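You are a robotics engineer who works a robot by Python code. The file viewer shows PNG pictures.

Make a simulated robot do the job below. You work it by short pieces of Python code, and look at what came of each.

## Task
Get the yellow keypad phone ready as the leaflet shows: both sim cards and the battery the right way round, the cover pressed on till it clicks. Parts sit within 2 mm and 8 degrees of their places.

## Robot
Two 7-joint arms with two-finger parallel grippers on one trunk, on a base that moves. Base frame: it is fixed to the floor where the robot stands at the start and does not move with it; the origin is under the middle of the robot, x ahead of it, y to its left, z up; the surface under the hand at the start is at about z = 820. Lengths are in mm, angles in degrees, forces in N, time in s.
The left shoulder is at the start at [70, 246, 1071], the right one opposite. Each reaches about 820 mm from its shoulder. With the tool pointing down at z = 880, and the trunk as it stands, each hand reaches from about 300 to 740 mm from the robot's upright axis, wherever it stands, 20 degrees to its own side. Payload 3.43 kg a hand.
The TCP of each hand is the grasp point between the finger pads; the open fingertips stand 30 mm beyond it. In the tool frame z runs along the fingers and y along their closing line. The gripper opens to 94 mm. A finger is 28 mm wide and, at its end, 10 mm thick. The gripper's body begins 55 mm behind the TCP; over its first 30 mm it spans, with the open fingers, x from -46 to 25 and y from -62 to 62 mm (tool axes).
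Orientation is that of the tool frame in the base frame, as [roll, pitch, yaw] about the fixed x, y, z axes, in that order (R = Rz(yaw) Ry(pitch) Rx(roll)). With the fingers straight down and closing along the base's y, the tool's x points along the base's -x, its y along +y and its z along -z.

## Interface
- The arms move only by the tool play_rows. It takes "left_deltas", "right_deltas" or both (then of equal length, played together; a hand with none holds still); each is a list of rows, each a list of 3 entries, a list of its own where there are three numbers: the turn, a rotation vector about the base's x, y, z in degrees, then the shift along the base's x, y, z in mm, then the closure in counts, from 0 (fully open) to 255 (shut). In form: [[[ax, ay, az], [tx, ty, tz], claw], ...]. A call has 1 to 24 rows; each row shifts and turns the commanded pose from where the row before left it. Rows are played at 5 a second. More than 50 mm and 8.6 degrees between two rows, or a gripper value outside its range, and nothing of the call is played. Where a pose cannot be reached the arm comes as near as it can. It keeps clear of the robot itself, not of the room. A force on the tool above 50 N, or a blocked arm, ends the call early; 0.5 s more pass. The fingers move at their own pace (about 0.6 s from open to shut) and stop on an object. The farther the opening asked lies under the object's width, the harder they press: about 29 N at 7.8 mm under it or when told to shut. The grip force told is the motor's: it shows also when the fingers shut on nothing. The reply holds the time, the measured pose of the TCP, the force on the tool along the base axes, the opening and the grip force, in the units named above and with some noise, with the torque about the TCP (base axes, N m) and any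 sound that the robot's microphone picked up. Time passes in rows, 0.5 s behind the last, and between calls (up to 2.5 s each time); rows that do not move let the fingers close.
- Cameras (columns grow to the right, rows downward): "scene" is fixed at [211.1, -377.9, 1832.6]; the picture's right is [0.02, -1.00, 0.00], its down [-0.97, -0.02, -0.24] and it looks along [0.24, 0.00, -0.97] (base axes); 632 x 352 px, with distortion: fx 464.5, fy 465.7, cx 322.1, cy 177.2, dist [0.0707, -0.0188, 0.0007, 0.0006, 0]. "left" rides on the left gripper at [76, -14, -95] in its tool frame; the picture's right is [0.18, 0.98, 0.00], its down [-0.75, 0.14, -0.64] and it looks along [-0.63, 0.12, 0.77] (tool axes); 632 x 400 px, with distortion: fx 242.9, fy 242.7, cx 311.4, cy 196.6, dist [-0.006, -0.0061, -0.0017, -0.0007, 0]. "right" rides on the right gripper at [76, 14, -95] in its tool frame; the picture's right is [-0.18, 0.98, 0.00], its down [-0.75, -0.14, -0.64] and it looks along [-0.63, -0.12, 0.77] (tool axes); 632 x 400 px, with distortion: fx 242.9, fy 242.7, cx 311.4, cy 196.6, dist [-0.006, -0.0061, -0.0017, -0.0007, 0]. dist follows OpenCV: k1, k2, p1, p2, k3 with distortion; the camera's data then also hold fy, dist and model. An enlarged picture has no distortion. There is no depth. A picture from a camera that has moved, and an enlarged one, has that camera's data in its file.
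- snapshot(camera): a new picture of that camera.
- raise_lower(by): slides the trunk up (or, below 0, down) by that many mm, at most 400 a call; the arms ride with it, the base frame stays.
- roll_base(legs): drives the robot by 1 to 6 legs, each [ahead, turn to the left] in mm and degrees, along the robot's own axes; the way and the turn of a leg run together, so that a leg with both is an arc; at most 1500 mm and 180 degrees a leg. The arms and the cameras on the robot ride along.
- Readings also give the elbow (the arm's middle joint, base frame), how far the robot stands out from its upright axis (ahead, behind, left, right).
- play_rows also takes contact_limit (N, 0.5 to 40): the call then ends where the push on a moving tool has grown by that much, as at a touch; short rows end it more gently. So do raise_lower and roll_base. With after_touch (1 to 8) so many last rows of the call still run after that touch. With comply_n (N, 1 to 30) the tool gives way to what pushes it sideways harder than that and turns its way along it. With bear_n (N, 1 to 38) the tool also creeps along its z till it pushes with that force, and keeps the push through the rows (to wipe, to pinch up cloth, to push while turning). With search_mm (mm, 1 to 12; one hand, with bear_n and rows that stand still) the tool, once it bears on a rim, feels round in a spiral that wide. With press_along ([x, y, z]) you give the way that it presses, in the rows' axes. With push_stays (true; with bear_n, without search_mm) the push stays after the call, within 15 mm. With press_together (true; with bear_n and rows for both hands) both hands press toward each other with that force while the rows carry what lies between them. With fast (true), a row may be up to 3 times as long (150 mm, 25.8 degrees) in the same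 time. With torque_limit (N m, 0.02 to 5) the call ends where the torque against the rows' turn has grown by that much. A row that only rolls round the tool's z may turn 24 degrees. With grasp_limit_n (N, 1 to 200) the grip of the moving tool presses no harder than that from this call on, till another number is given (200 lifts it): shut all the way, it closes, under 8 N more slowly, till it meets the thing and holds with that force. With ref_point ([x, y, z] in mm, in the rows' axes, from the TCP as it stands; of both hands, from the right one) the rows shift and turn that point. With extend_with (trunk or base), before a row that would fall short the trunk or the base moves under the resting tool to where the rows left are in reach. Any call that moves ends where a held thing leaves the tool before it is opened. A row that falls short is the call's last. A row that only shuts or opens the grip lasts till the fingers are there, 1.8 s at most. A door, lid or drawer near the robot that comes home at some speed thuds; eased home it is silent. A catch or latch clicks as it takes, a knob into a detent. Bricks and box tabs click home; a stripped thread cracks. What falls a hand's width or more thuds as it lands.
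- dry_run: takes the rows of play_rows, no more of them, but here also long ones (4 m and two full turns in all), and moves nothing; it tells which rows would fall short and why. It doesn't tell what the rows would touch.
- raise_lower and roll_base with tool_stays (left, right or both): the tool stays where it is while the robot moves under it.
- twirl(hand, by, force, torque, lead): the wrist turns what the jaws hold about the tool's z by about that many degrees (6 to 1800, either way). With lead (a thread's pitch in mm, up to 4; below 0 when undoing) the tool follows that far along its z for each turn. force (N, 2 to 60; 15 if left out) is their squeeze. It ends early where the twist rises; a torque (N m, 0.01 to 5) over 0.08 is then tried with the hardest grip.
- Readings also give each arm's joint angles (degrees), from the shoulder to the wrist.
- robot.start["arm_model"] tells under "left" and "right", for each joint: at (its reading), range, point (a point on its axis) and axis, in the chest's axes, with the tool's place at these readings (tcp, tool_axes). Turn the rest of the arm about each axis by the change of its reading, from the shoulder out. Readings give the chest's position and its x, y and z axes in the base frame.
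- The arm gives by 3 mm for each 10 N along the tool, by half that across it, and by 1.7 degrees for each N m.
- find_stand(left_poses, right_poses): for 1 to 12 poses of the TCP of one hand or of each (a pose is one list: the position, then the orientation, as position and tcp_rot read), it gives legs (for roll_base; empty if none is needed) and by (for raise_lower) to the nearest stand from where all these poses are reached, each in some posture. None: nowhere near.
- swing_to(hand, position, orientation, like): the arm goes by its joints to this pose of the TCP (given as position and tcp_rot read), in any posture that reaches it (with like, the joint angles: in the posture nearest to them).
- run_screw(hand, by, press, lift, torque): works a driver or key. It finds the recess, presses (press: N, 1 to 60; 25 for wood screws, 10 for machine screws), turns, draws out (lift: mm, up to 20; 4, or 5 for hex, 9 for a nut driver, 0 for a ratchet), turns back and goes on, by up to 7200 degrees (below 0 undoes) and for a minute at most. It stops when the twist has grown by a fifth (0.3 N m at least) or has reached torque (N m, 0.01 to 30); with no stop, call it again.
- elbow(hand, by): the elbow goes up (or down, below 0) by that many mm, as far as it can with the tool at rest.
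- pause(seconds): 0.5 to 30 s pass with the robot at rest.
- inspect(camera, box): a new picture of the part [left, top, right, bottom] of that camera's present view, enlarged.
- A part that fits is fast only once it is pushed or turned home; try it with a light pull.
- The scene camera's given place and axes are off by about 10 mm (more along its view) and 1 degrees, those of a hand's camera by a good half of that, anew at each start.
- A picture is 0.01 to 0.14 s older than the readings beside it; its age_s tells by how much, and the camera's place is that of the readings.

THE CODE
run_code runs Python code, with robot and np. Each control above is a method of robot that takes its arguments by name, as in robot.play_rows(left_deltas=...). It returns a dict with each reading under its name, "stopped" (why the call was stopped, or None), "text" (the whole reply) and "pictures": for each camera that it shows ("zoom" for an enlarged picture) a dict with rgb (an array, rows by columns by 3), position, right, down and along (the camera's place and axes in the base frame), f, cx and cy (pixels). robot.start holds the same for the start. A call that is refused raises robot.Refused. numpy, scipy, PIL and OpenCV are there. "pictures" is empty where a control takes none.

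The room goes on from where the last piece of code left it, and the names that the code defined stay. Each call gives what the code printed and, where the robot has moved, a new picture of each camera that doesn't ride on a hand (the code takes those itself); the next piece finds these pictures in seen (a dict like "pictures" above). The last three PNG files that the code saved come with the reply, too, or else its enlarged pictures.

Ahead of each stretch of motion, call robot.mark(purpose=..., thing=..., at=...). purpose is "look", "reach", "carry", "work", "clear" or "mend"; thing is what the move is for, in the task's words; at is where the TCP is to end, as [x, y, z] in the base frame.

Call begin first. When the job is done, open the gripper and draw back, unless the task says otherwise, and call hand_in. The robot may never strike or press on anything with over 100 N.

Request:
begin()

```text
The code runs in /workdir/runs/start0.
time_s: 0.0
left_position: [419.9, -53.6, 1137.8]
left_tcp_rot: [-180.0, 0.0, -179.9]
left_wrist_force: [0.3, -0.1, 0.5]
left_torque: [0.01, -0.02, 0.01]
left_width: 94.0
left_gripper_force: 0.0
left_joint angles: [160.7, -8.5, 44.9, 76.2, 23.7, -101.6, 77.3]
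left_elbow: [183.9, 182.7, 1330.2]
right_position: [377.7, -471.3, 1155.2]
right_tcp_rot: [180.0, 0.2, -180.0]
right_wrist_force: [0.3, -0.5, -0.5]
right_torque: [-0.02, 0.0, -0.02]
right_width: 94.0
right_gripper_force: 0.1
right_joint angles: [169.6, -7.2, -46.2, 94.1, 43.8, -101.0, -15.4]
right_elbow: [141.6, -232.4, 1353.0]
trunk travel left (down, up): [-651.0, 189.0]
robot x, y, heading: [-0.4, -3.7, 0.2]
stands out: [474.0, 272.0, 309.0, 533.0]
chest position: [-0.1, -1.3, 1071.2]
chest axes: [[1.0, 0.0, -0.0001], [0.0, 1.0, 0.0002], [0.0001, -0.0002, 1.0]]
at 0 s; pictures: scene
```

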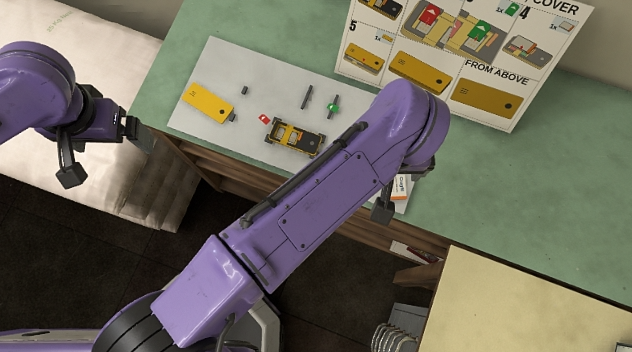

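```python
from PIL import Image
import os
def save(p,name):
    Image.fromarray(np.asarray(p['rgb']).astype(np.uint8)).save(name)
print(robot.start.keys())
print(robot.start['arm_model'])
r=robot.inspect(camera='scene',box=[160,25,420,190]); print(r['text']); save(r['pictures']['zoom'],'a.png'); print({k:v for k,v in r['pictures']['zoom'].items() if k!='rgb'}, r['pictures']['zoom']['rgb'].shape)
r=robot.inspect(camera='scene',box=[325,0,605,140]); save(r['pictures']['zoom'],'b.png')
r=robot.snapshot(camera='right'); save(r['pictures']['right'],'c.png')
print({k:v for k,v in r['pictures']['right'].items() if k!='rgb'})
```

```text
dict_keys(['stopped', 'text', 'time_s', 'left_position', 'left_tcp_rot', 'left_wrist_force', 'left_torque', 'left_width', 'left_gripper_force', 'left_joint angles', 'left_elbow', 'right_position', 'right_tcp_rot', 'right_wrist_force', 'right_torque', 'right_width', 'right_gripper_force', 'right_joint angles', 'right_elbow', 'trunk travel left (down, up)', 'robot x, y, heading', 'stands out', 'chest position', 'chest axes', 'pictures', 'arm_model'])
{'left': {'at': [160.74, -8.45, 44.93, 76.19, 23.72, -101.59, 77.32], 'range': [[-66.0, 170.0], [-23.0, 147.0], [-147.0, 147.0], [2.0, 144.0], [-164.0, 164.0], [-164.0, 164.0], [-172.0, 172.0]], 'point': [[69.9, 177.2, 0.0], [69.9, 246.4, 0.0], [98.2, 233.7, 81.1], [183.1, 183.2, 260.6], [262.3, 107.6, 279.2], [420.1, -54.7, 256.8], [420.1, -54.7, 201.8]], 'axis': [[0.0, -1.0, 0.0002], [-0.9441, 0.0001, 0.3298], [-0.3262, 0.1468, -0.9338], [0.701, 0.7003, -0.1348], [-0.6937, 0.7135, 0.0989], [-0.8451, -0.1899, 0.4998], [-0.0006, 0.0004, 1.0]], 'slides': [False, False, False, False, False, False, False], 'tcp': [420.2, -54.8, 66.8], 'tool_axes': [[-1.0, -0.0001, -0.0006], [-0.0001, 1.0, -0.0004], [0.0006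, -0.0004, -1.0]]}, 'right': {'at': [169.6, -7.17, -46.22, 94.08, 43.8, -101.04, -15.45], 'range': [[-66.0, 170.0], [-23.0, 147.0], [-147.0, 147.0], [2.0, 144.0], [-164.0, 164.0], [-164.0, 164.0], [-172.0, 172.0]], 'point': [[69.9, -176.9, 0.1], [69.9, -246.1, 0.1], [85.4, -235.3, 84.9], [142.4, -231.2, 281.6], [222.2, -306.4, 299.1], [377.4, -470.9, 275.1], [377.4, -471.0, 220.1]], 'axis': [[0.0, -1.0, 0.0002], [0.9836, 0.0, -0.1804], [0.179, 0.125, 0.9759], [0.6945, 0.6865, -0.2153], [0.6823, -0.7234, -0.1054], [-0.2295, -0.835, -0.5], [0.0012, -0.0005, -1.0]], 'slides': [False, False, False, False, False, False, False], 'tcp': [377.6, -471.0, 85.1], 'tool_axes': [[-1.0, -0.0007, -0.0012], [-0.0006, 1.0, -0.0005], [0.0012, -0.0005, -1.0]]}}
2.15 times; it has an f, cx and cy of its own
{'position': array([ 211.1, -377.9, 1832.6]), 'right': array([ 0.0161, -0.9999,  0.    ]), 'down': array([-0.971 , -0.0156, -0.2386]), 'along': array([ 0.2386,  0.0038, -0.9711]), 'f': 996.9, 'cx': 383.8, 'cy': 323.6, 'age_s': 0.077} (351, 632, 3)
{'position': array([ 301.7, -457.5, 1250.7]), 'right': array([1.827e-01, 9.832e-01, 9.000e-04]), 'down': array([ 0.7526, -0.1404,  0.6435]), 'along': array([ 0.6327, -0.1168, -0.7655]), 'f': 242.9, 'cx': 311.4, 'cy': 196.6, 'fy': 242.7, 'dist': array([-0.006 , -0.0061, -0.0017, -0.0007,  0.    ]), 'model': 'radial', 'age_s': 0.086}
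at 0 s; pictures: a.png, b.png, c.png
```

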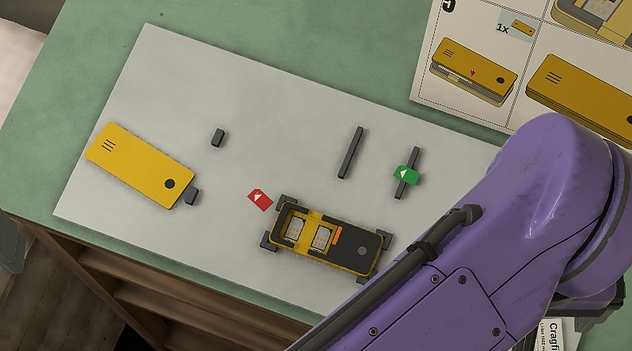

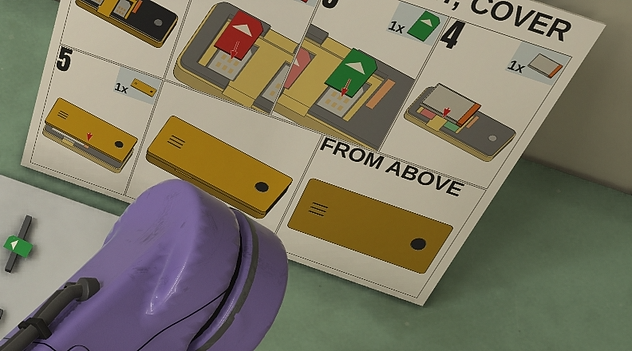

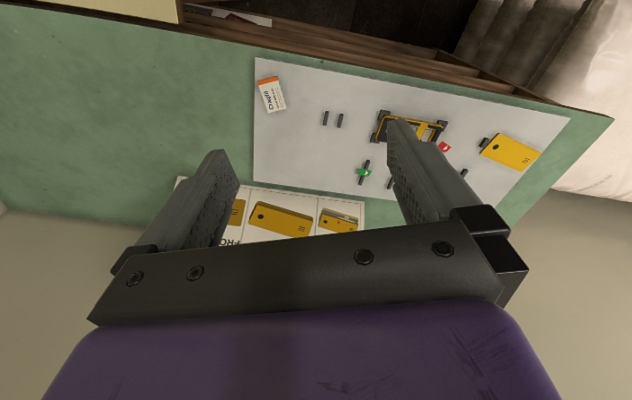

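```python
def zoom(cam,box,name=None):
    r=robot.inspect(camera=cam,box=list(map(float,box))); p=r['pictures']['zoom']
    if name: save(p,name)
    return p
def big(p,name,s=2):
    im=Image.fromarray(np.asarray(p['rgb']).astype(np.uint8)); im.resize((im.width*s,im.height*s),Image.LANCZOS).save(name)
z1=zoom('scene',[250,100,350,160]); big(z1,'a.png')
z2=zoom('scene',[395,0,515,66]); big(z2,'b.png')
r=robot.snapshot(camera='left'); big(r['pictures']['left'],'c.png')
```

```text
at 0 s; pictures: a.png, b.png, c.png
```

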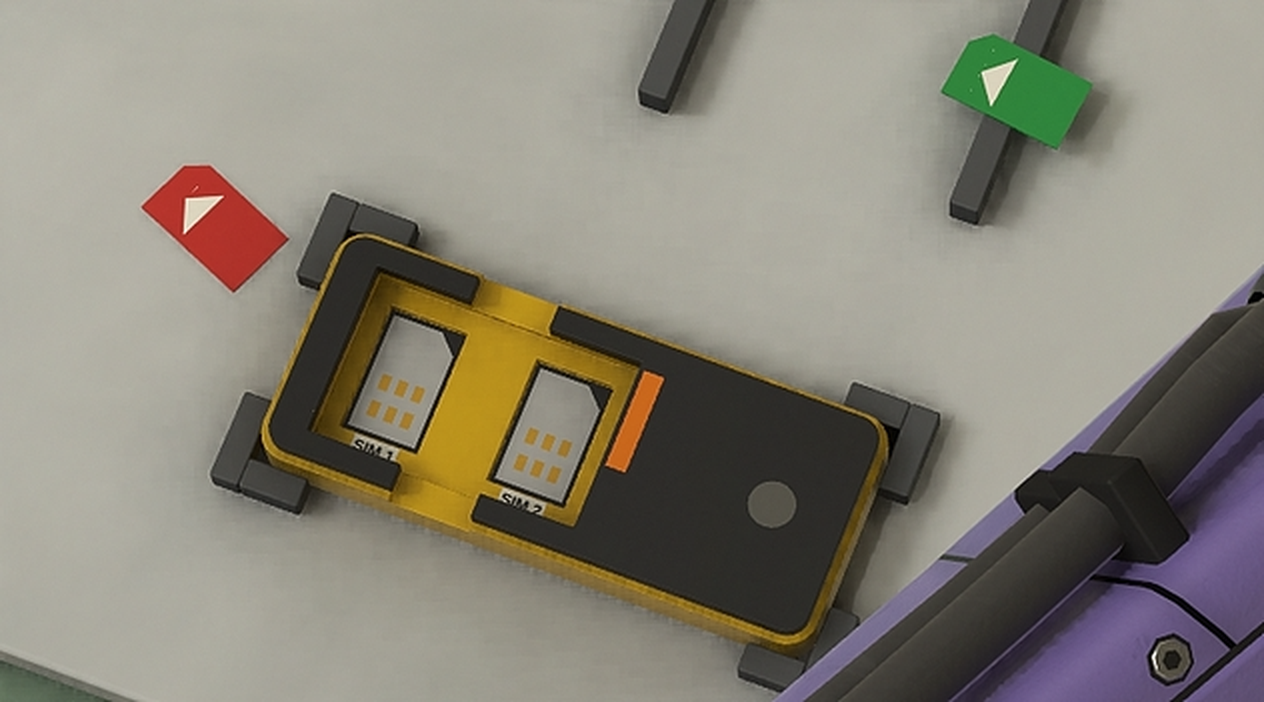

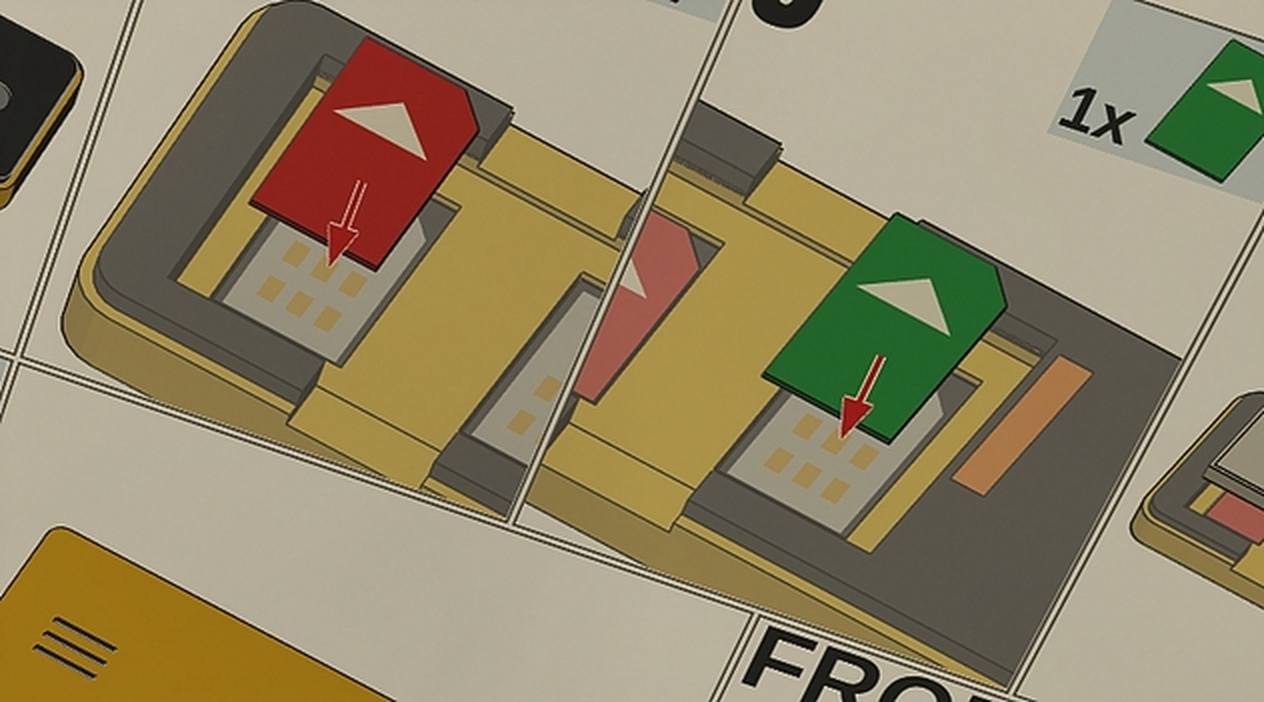

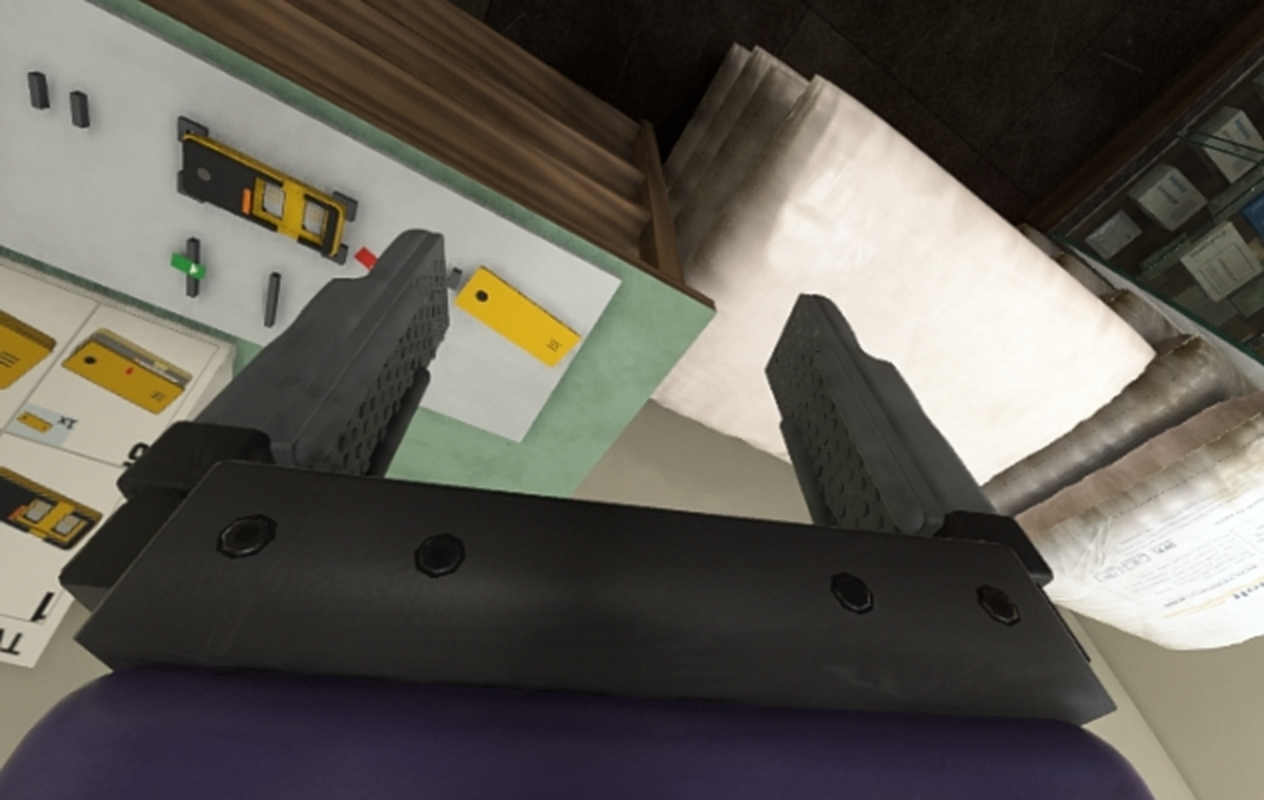

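```python
z=zoom('scene',[490,0,595,75]); big(z,'a.png')
z=zoom('scene',[170,70,275,135]); big(z,'b.png')
z=zoom('right',[245,65,355,135]); big(z,'c.png')
```

```text
at 0 s; pictures: a.png, b.png, c.png
```

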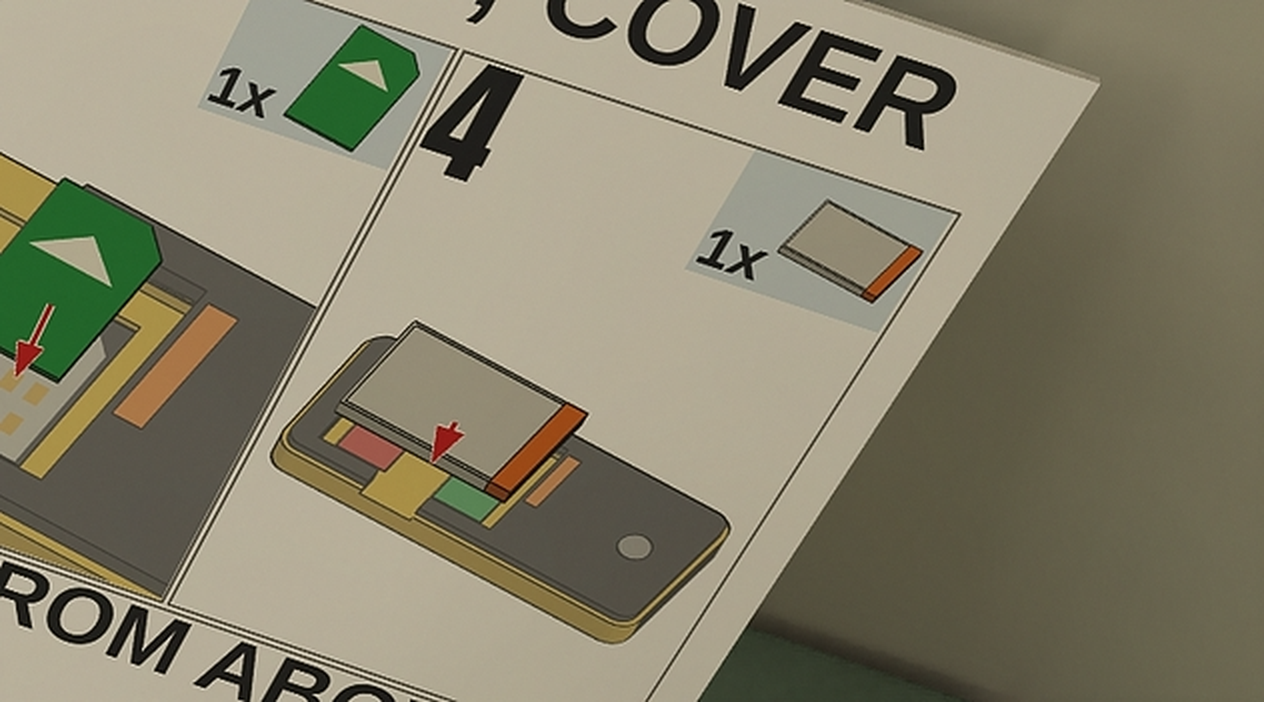

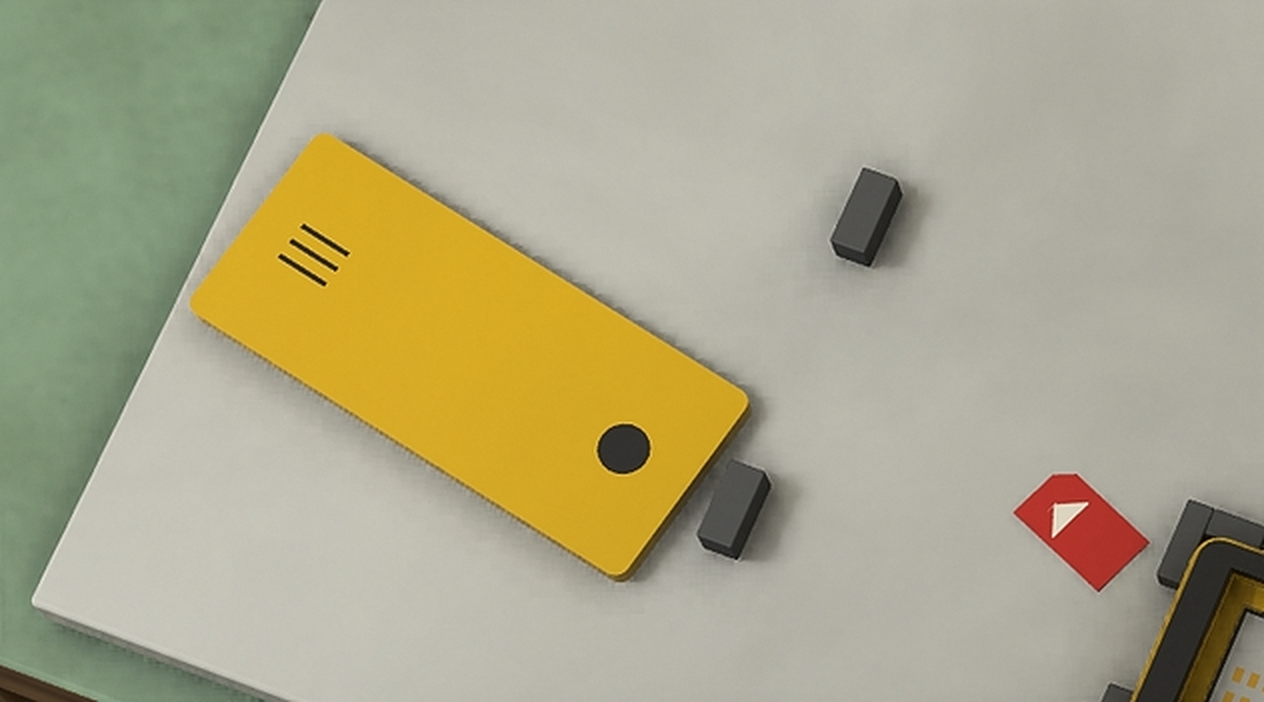

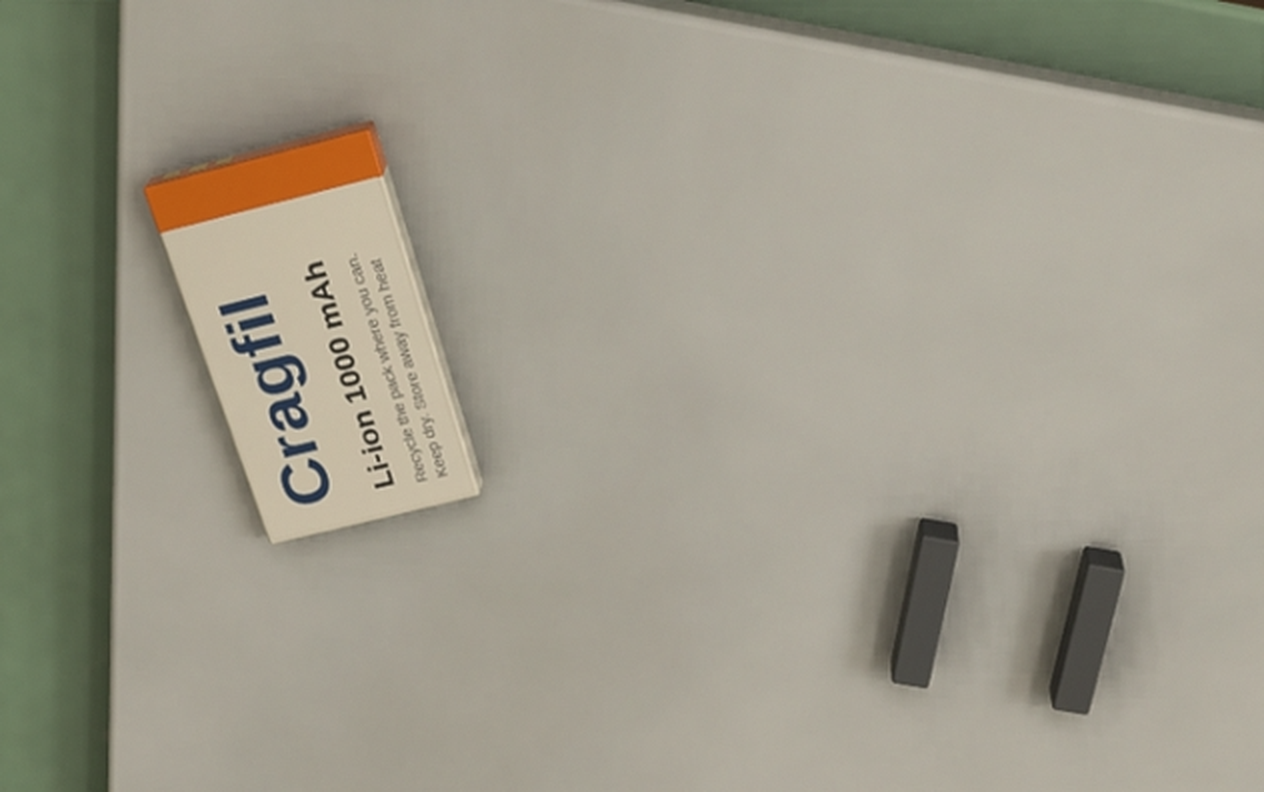

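```python
z=zoom('scene',[330,0,460,95]); big(z,'a.png')
z=zoom('left',[0,130,130,340]); big(z,'b.png')
z=zoom('left',[75,50,205,165]); big(z,'c.png')
```

```text
at 0 s; pictures: a.png, b.png, c.png
```

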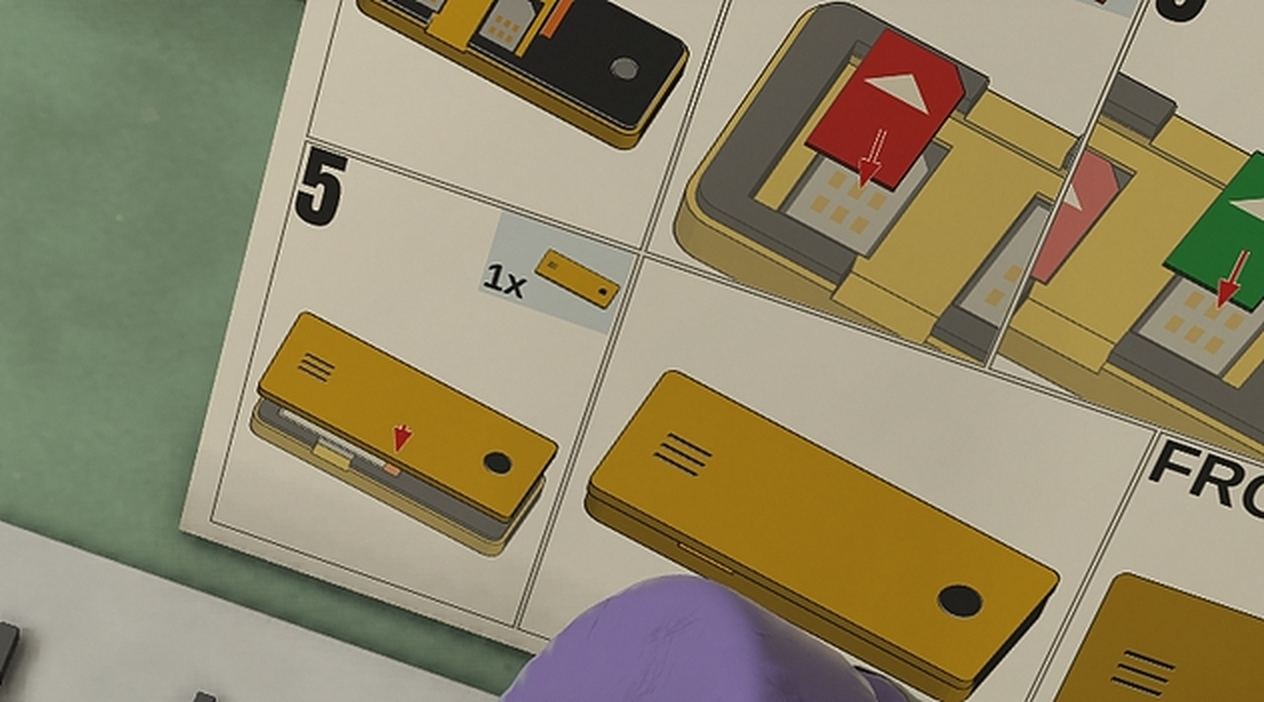

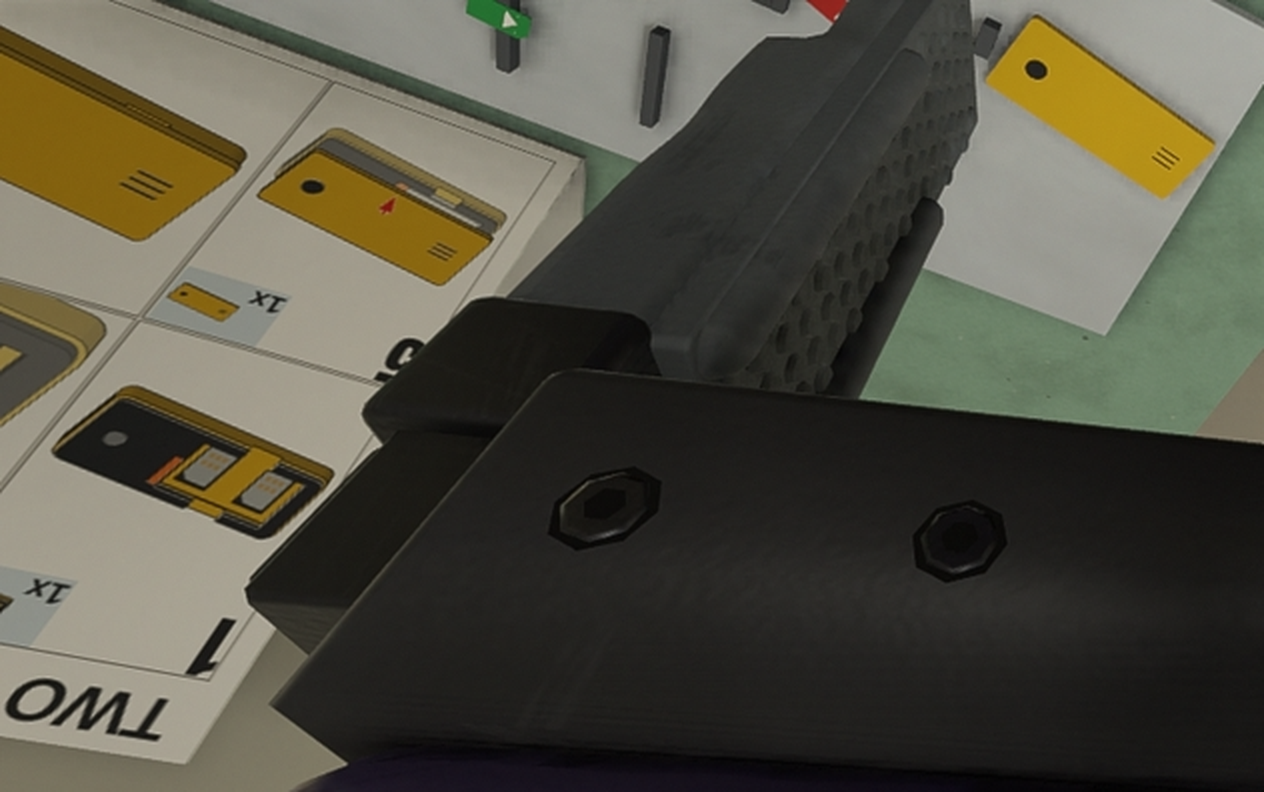

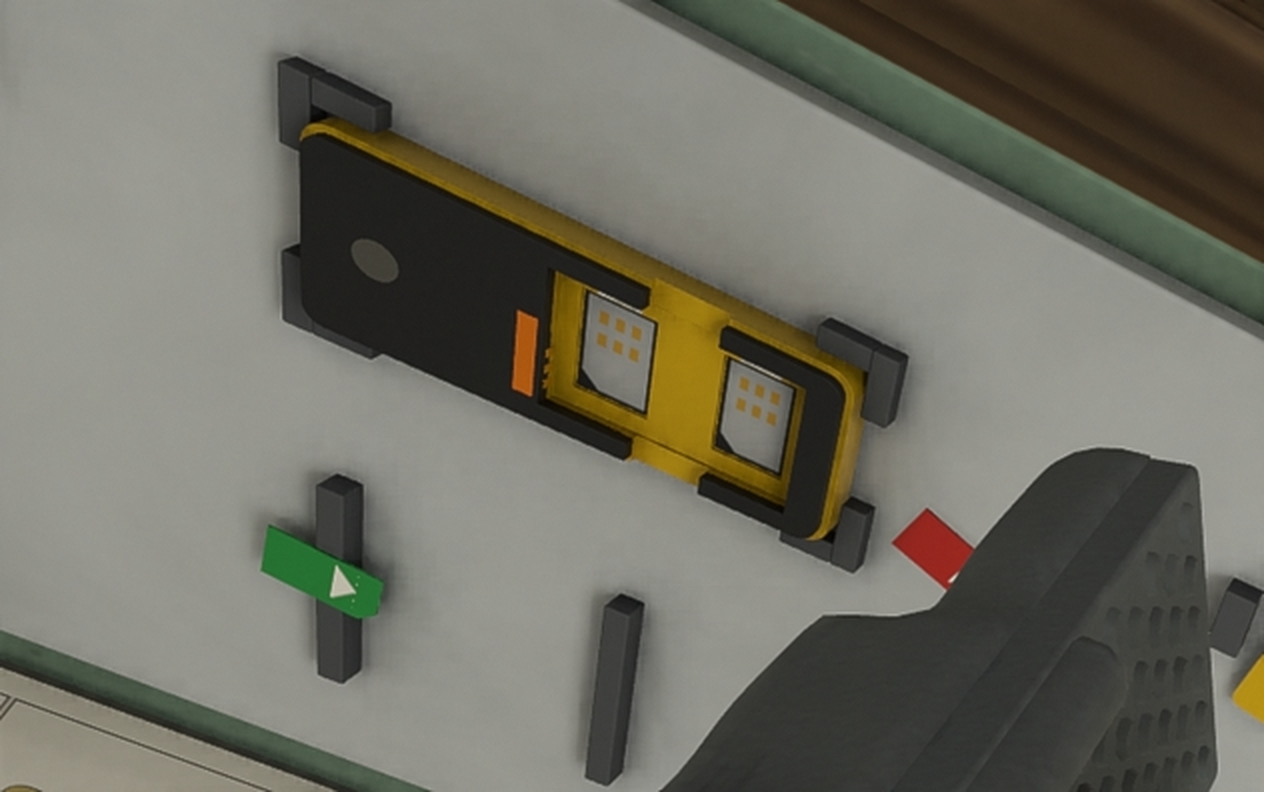

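```python
import cv2, pickle
from scipy.spatial.transform import Rotation as Rot
np.set_printoptions(precision=2,suppress=True,linewidth=160)
def camR(p): return np.stack([p['right'],p['down'],p['along']],1).astype(float)
def ray(p,u,v):
    if 'dist' in p and p.get('dist') is not None:
        K=np.array([[p['f'],0,p['cx']],[0,p.get('fy',p['f']),p['cy']],[0,0,1]])
        x,y=cv2.undistortPoints(np.array([[[u,v]]],float),K,np.array(p['dist'],float))[0,0]
    else: x,y=(u-p['cx'])/p['f'],(v-p['cy'])/p['f']
    d=camR(p)@np.array([x,y,1.]); return np.array(p['position'],float),d/np.linalg.norm(d)
def onz(p,u,v,z):
    o,d=ray(p,u,v); return o+d*(z-o[2])/d[2]
def proj(p,P):
    P=np.atleast_2d(P); q=(P-p['position'])@camR(p); x=q[:,0]/q[:,2]; y=q[:,1]/q[:,2]
    if 'dist' in p and p.get('dist') is not None:
        k1,k2,p1,p2,k3=p['dist']; r2=x*x+y*y; s=1+k1*r2+k2*r2*r2+k3*r2**3
        x,y=x*s+2*p1*x*y+p2*(r2+2*x*x), y*s+p1*(r2+2*y*y)+2*p2*x*y
    return np.stack([p['f']*x+p['cx'],p.get('fy',p['f'])*y+p['cy']],1)
def tri(rays):
    A=np.zeros((3,3));b=np.zeros(3)
    for o,d in rays:
        M=np.eye(3)-np.outer(d,d);A+=M;b+=M@o
    X=np.linalg.solve(A,b)
    return X,[round(float(np.linalg.norm(np.cross(X-o,d))),2) for o,d in rays]
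def b2(u,v,s=2): return ((u+.5)/s-.5,(v+.5)/s-.5)
zS=z1; zL=zoom('left',[75,50,205,165]); zR=zoom('right',[350,95,470,190]); big(zR,'a.png')
zB=zoom('right',[245,65,355,135]); zC=zoom('scene',[170,70,275,135])
for k in (zS,zL,zR): print({a:b for a,b in k.items() if a!='rgb'})
print('lens',tri([ray(zS,*b2(772,504)),ray(zL,*b2(374,260))]))
print('red corner',tri([ray(zS,*b2(234,291)),ray(zL,*b2(927,509))]))
print('green corner',tri([ray(zS,*b2(1058,149)),ray(zL,*b2(268,525))]))
for n,pts,z in [('red',[(142,207),(184,166),(209,165),(289,239),(234,291)],825),('green',[(941,91),(970,40),(994,34),(1092,84),(1058,149)],832),('s1',[(395,308),(466,334),(416,454),(345,428)],832),('s2',[(540,361),(613,388),(565,508),(492,481)],832),('bay',[(380,268),(641,366),(575,527),(311,430)],838)]:
    P=np.array([onz(zS,*b2(*q),z) for q in pts]); print(n,P, np.linalg.norm(P-np.roll(P,-1,0),axis=1))
P=np.array([onz(zB,*b2(*q),828) for q in [(145,188),(370,127),(478,493),(272,543)]]);print('bat',P, np.linalg.norm(P-np.roll(P,-1,0),axis=1))
P=np.array([onz(zC,*b2(*q),828) for q in [(321,128),(754,397),(622,580),(185,305)]]);print('cover',P, np.linalg.norm(P-np.roll(P,-1,0),axis=1))
z=zoom('right',[130,110,530,290]); big(z,'b.png')
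z=zoom('scene',[60,70,180,190]); big(z,'c.png')
```

```text
{'position': array([ 211.1, -377.9, 1832.6]), 'right': array([ 0.02, -1.  ,  0.  ]), 'down': array([-0.97, -0.02, -0.24]), 'along': array([ 0.24,  0.  , -0.97]), 'f': 2728.1, 'cx': 445.5, 'cy': 451.5, 'age_s': 0.077}
{'position': array([ 345.3,  -67.8, 1232.5]), 'right': array([-0.18,  0.98, -0.  ]), 'down': array([0.75, 0.14, 0.64]), 'along': array([ 0.63,  0.12, -0.77]), 'f': 821.7, 'cx': 901.9, 'cy': 502.3, 'age_s': 0.086}
{'position': array([ 301.7, -457.5, 1250.7]), 'right': array([0.18, 0.98, 0.  ]), 'down': array([ 0.75, -0.14,  0.64]), 'along': array([ 0.63, -0.12, -0.77]), 'f': 1007.0, 'cx': -95.1, 'cy': 422.6, 'age_s': 0.086}
lens (array([ 515.79, -351.89,  859.02]), [10.66, 10.66])
red corner (array([ 561.49, -249.07,  843.13]), [11.41, 11.41])
green corner (array([ 590.98, -405.9 ,  850.32]), [10.55, 10.55])
red [[ 597.09 -224.57  825.  ]
 [ 605.79 -232.41  825.  ]
 [ 606.08 -237.32  825.  ]
 [ 590.89 -253.71  825.  ]
 [ 579.93 -243.41  825.  ]] [11.71  4.92 22.35 15.04 25.49]
green [[ 621.09 -381.05  832.  ]
 [ 631.89 -386.6   832.  ]
 [ 633.23 -391.3   832.  ]
 [ 623.03 -410.64  832.  ]
 [ 609.34 -404.09  832.  ]] [12.14  4.89 21.86 15.18 25.86]
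s1 [[ 574.38 -275.74  832.  ]
 [ 569.27 -289.7   832.  ]
 [ 544.68 -280.91  832.  ]
 [ 549.73 -267.02  832.  ]] [14.87 26.11 14.78 26.15]
s2 [[ 563.98 -304.21  832.  ]
 [ 558.7  -318.5   832.  ]
 [ 534.23 -309.96  832.  ]
 [ 539.45 -295.74  832.  ]] [15.23 25.91 15.15 25.95]
bay [[ 580.33 -273.14  838.  ]
 [ 561.16 -324.11  838.  ]
 [ 528.52 -312.39  838.  ]
 [ 547.19 -261.18  838.  ]] [54.46 34.68 54.51 35.23]
bat [[ 394.57 -564.44  828.  ]
 [ 392.67 -530.4   828.  ]
 [ 446.01 -528.22  828.  ]
 [ 447.71 -561.75  828.  ]] [34.09 53.39 33.58 53.21]
cover [[ 681.87  -70.94  828.  ]
 [ 621.26 -168.32  828.  ]
 [ 579.5  -142.97  828.  ]
 [ 640.35  -45.16  828.  ]] [114.71  48.85 115.18  48.87]
at 0 s; pictures: a.png, b.png, c.png
```

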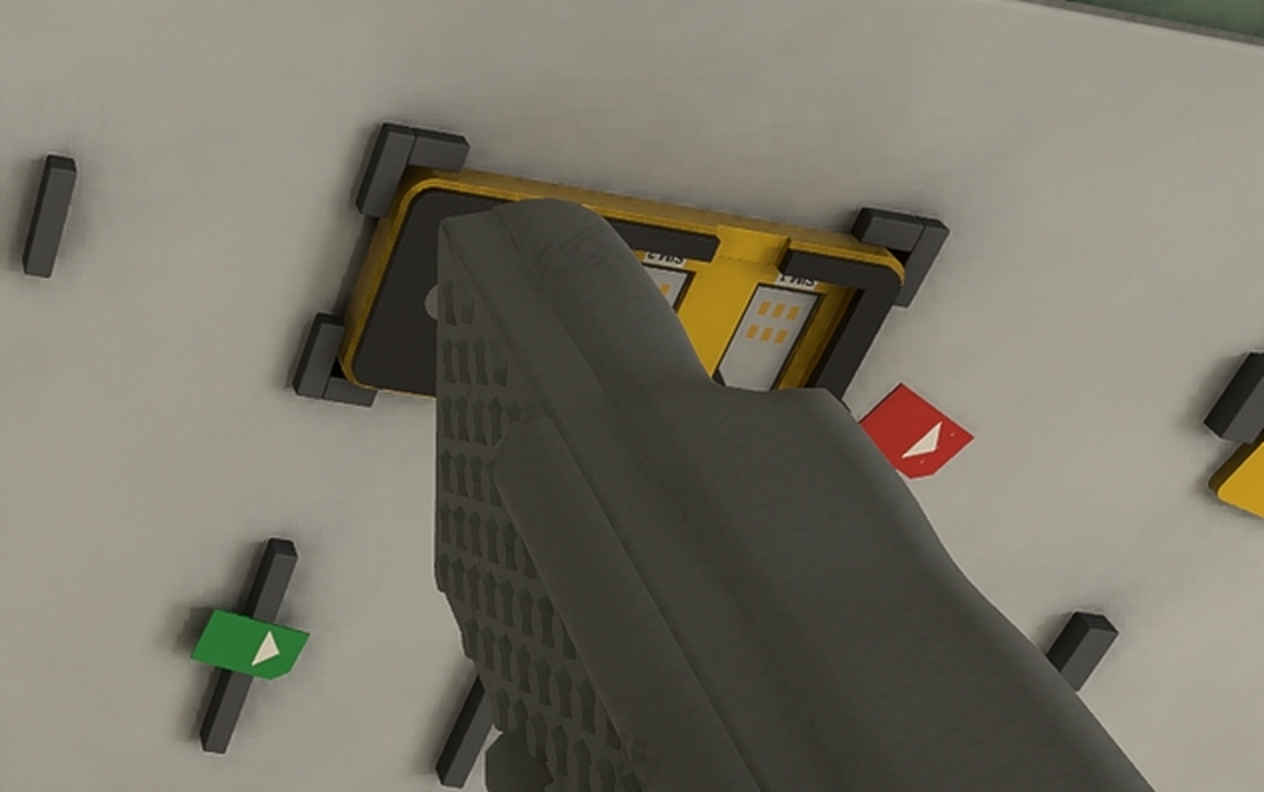

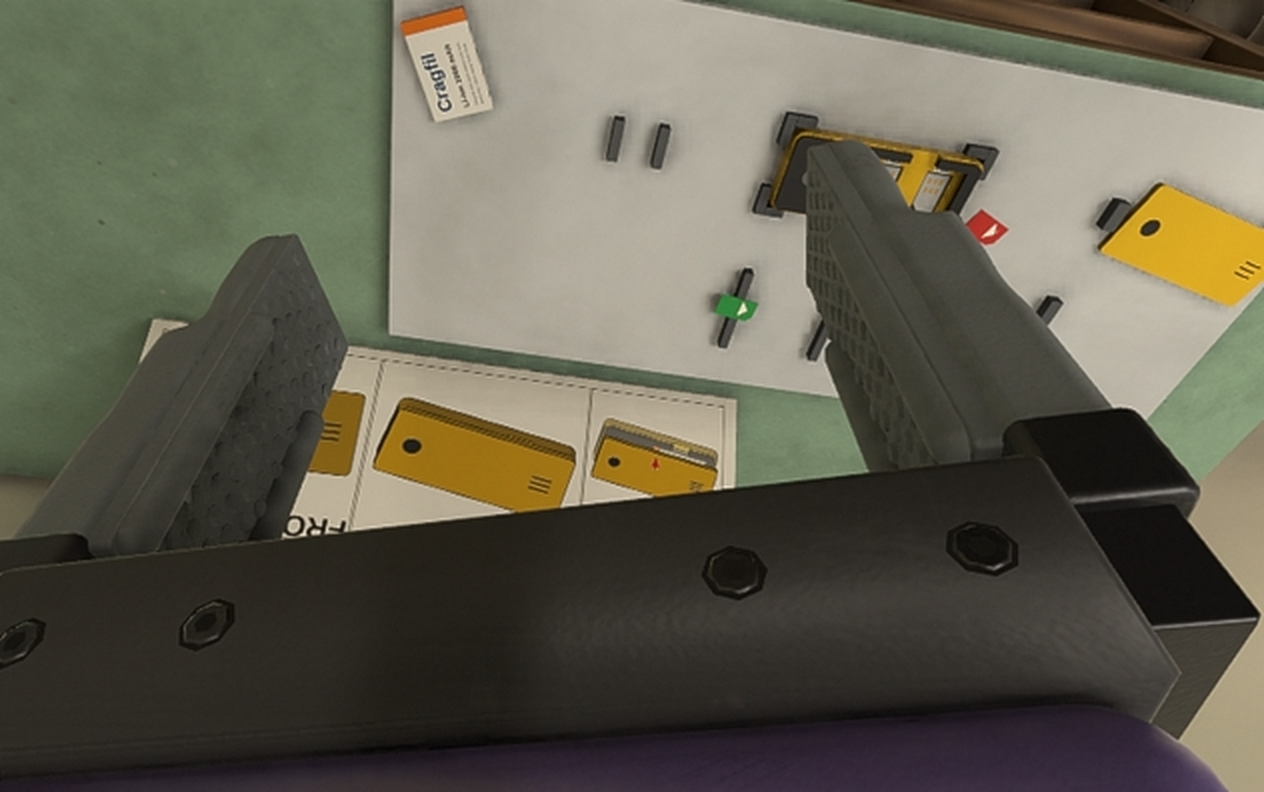

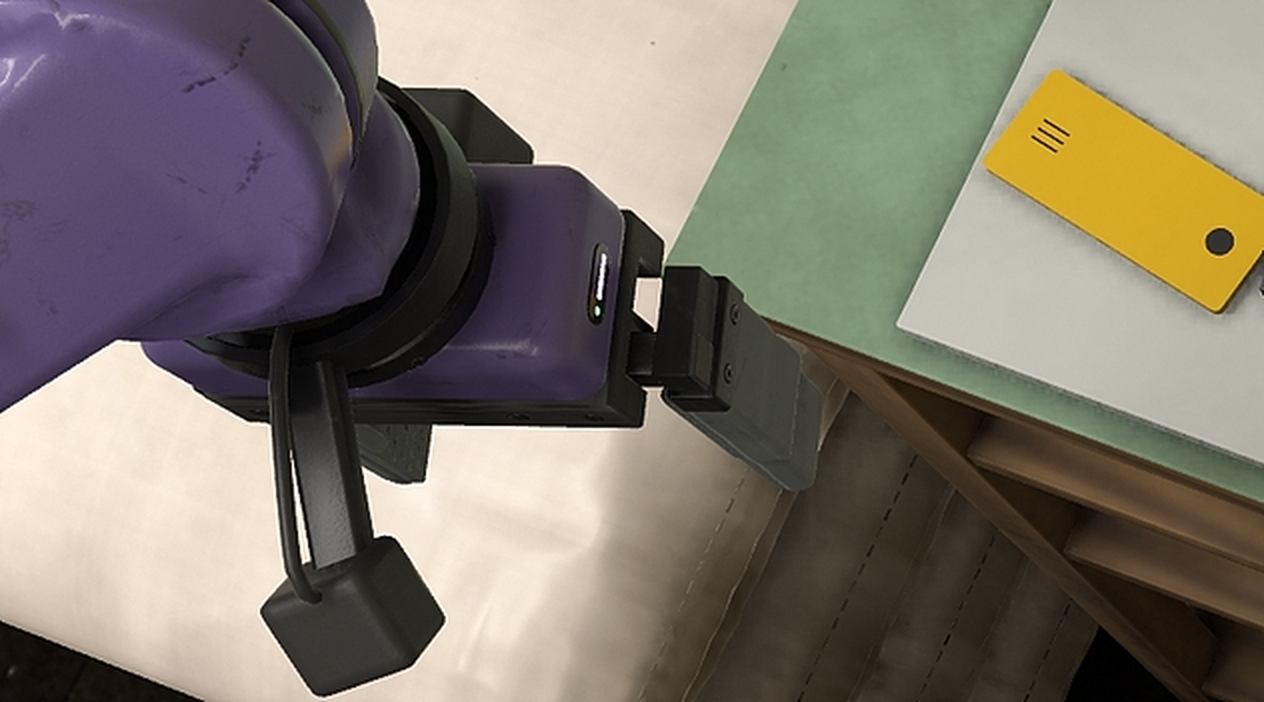

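```python
zF1=zoom('right',[375,110,480,230]); big(zF1,'a.png')
zF2=zoom('right',[140,140,250,255]); big(zF2,'b.png')
zF3=zoom('scene',[110,105,170,165]); big(zF3,'c.png')
for k in (zF1,zF2): print({a:b for a,b in k.items() if a!='rgb'})
print(robot.snapshot(camera='right')['text'])
```

```text
{'position': array([ 301.7, -457.5, 1250.7]), 'right': array([0.18, 0.98, 0.  ]), 'down': array([ 0.75, -0.14,  0.64]), 'along': array([ 0.63, -0.12, -0.77]), 'f': 796.0, 'cx': -66.5, 'cy': 284.7, 'age_s': 0.086}
{'position': array([ 301.7, -457.5, 1250.7]), 'right': array([0.18, 0.98, 0.  ]), 'down': array([ 0.75, -0.14,  0.64]), 'along': array([ 0.63, -0.12, -0.77]), 'f': 831.3, 'cx': 715.5, 'cy': 193.8, 'age_s': 0.086}
taken
at 0 s; pictures: a.png, b.png, c.png
```

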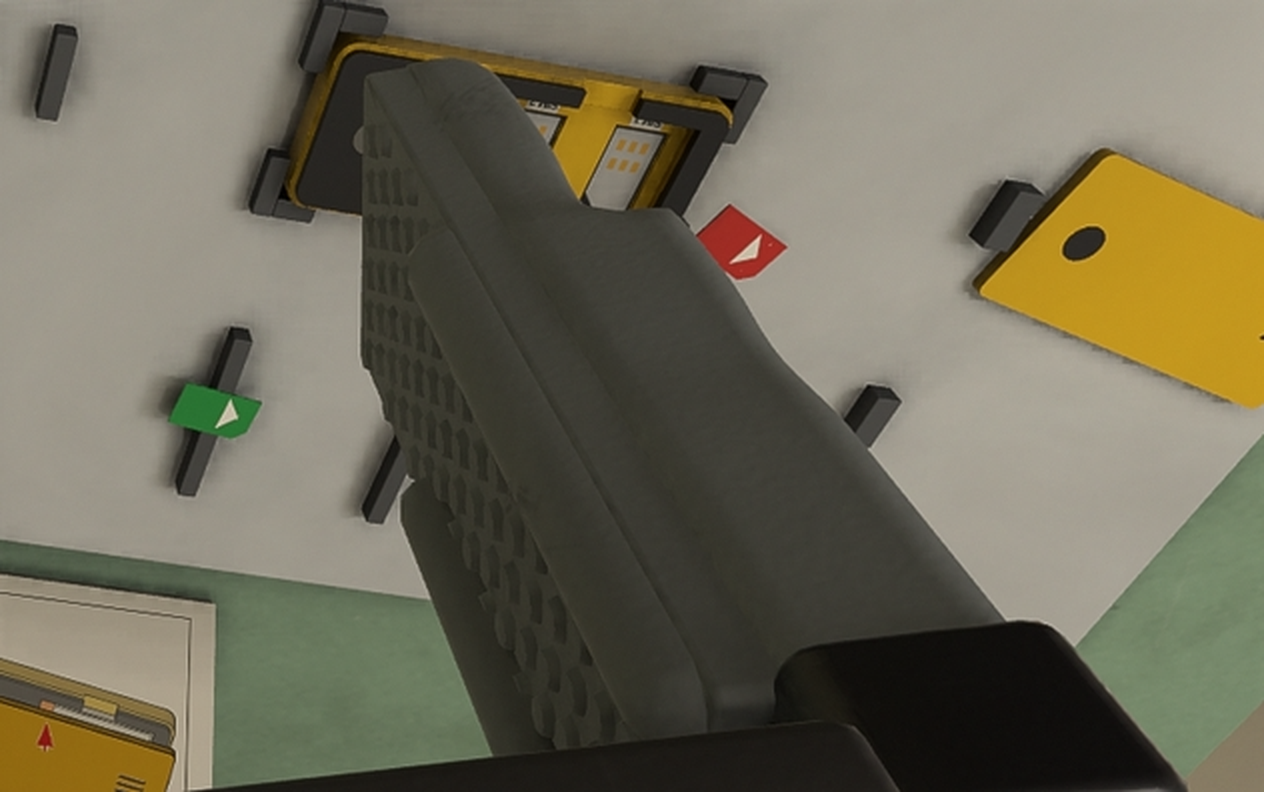

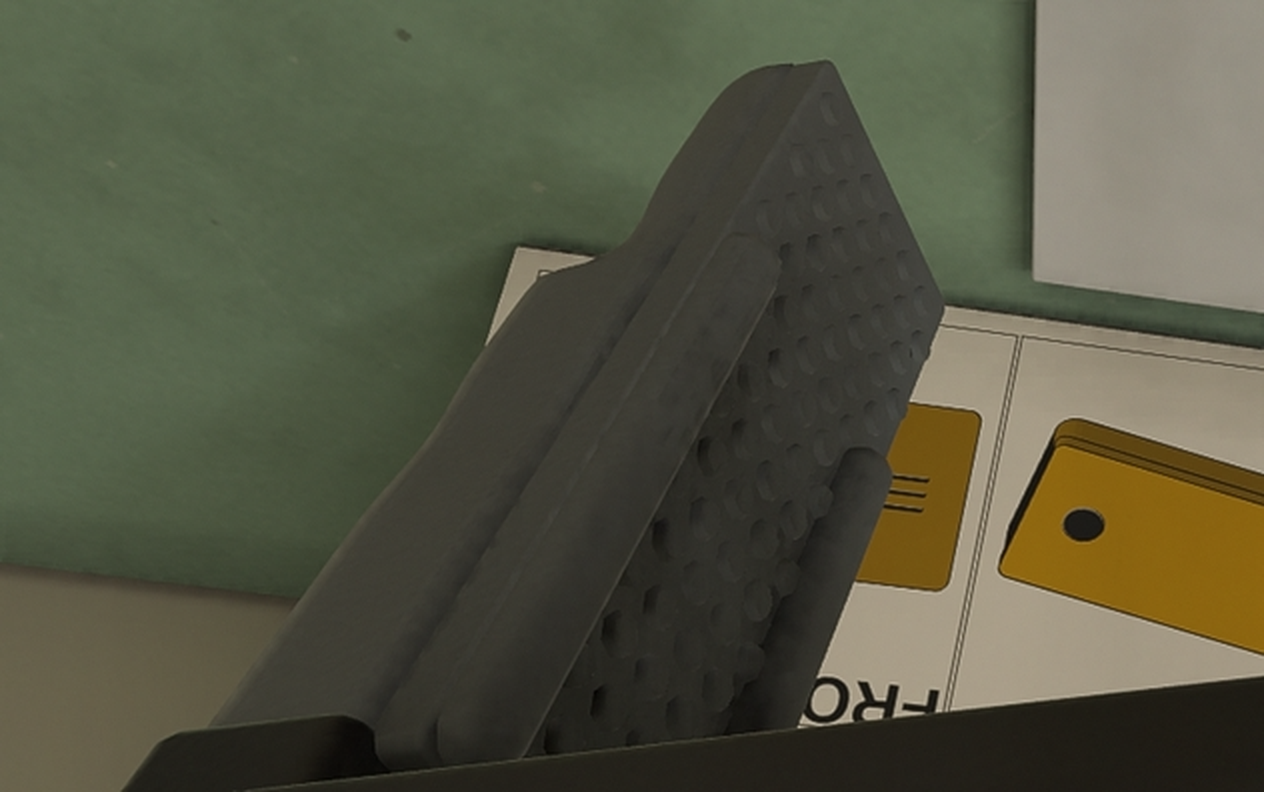

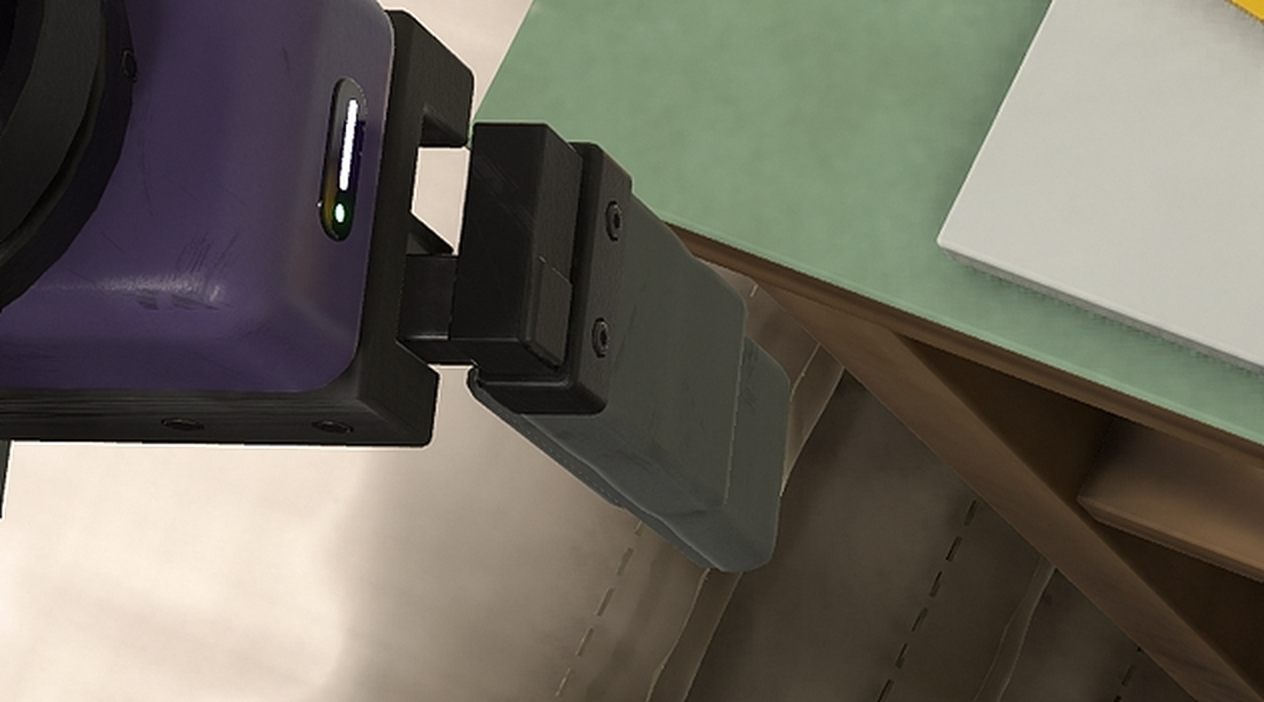

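```python
def Rm(rpy): return Rot.from_euler('xyz',rpy,degrees=True).as_matrix()
s0=robot.start
Rt=Rm(s0['right_tcp_rot']); Pt=np.array(s0['right_position'])
print(s0['right_position'],s0['right_tcp_rot'])
print(Rt.T@(zF1['position']-Pt)); print(np.round(Rt.T@camR(zF1),4).tolist())
def tool_on(p,u,v,axis,val,Rt=Rt,Pt=Pt):
    o,d=ray(p,u,v); o=Rt.T@(o-Pt); d=Rt.T@d; return o+d*(val-o[axis])/d[axis]
for q in [(364,76),(362,362)]: print(q,tool_on(zF1,*b2(*q),1,47))
for q in [(830,60),(944,303)]: print(q,tool_on(zF2,*b2(*q),1,-47))
for q in [(364,76),(410,66),(455,58),(490,70),(530,115),(583,205),(672,209),(440,228),(410,260)]: print(q,tool_on(zF1,*b2(*q),0,14))
for q in [(830,60),(792,64),(755,68),(720,97),(660,180),(625,245),(540,277),(735,235),(778,255)]: print(q,tool_on(zF2,*b2(*q),0,14))
for i in range(5):
    r=robot.snapshot(camera='right'); print(r.keys(), r['pictures']['right']['position'], r['pictures']['right']['along'].tolist())
```

```text
[377.7, -471.3, 1155.2] [180.0, 0.2, -180.0]
[ 75.67  13.8  -95.76]
[[-0.1827, -0.7548, -0.63], [0.9832, -0.1404, -0.1168], [-0.0003, -0.6409, 0.7677]]
(364, 76) [11.25 47.   41.71]
(362, 362) [-18.7   47.    40.82]
(830, 60) [ 18.94 -47.    26.47]
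(944, 303) [ -6.51 -47.    26.57]
(364, 76) [14.   45.58 35.85]
(410, 66) [14.   49.53 36.24]
(455, 58) [14.   53.29 36.28]
(490, 70) [14.   55.19 32.87]
(530, 115) [14.   55.61 23.79]
(583, 205) [14.   54.67  8.84]
(672, 209) [14.   59.88  6.36]
(440, 228) [14.   44.65  8.85]
(410, 260) [14.   41.57  5.14]
(830, 60) [ 14.   -52.3   37.13]
(792, 64) [ 14.   -56.09  37.66]
(755, 68) [ 14.   -59.81  38.16]
(720, 97) [ 14.   -61.58  33.54]
(660, 180) [ 14.   -62.19  20.25]
(625, 245) [ 14.   -61.49  10.76]
(540, 277) [ 14.   -67.46   8.03]
(735, 235) [ 14.   -51.92   9.59]
(778, 255) [ 14.   -47.15   5.71]
dict_keys(['stopped', 'text', 'taken', 'pictures']) [ 301.7 -457.5 1250.7] [0.6327, -0.1168, -0.7655]
dict_keys(['stopped', 'text', 'taken', 'pictures']) [ 301.7 -457.5 1250.7] [0.6327, -0.1168, -0.7655]
dict_keys(['stopped', 'text', 'taken', 'pictures']) [ 301.7 -457.5 1250.7] [0.6327, -0.1168, -0.7655]
dict_keys(['stopped', 'text', 'taken', 'pictures']) [ 301.7 -457.5 1250.7] [0.6327, -0.1168, -0.7655]
dict_keys(['stopped', 'text', 'taken', 'pictures']) [ 301.7 -457.5 1250.7] [0.6327, -0.1168, -0.7655]
at 0 s; pictures: none, as the robot has not moved
```

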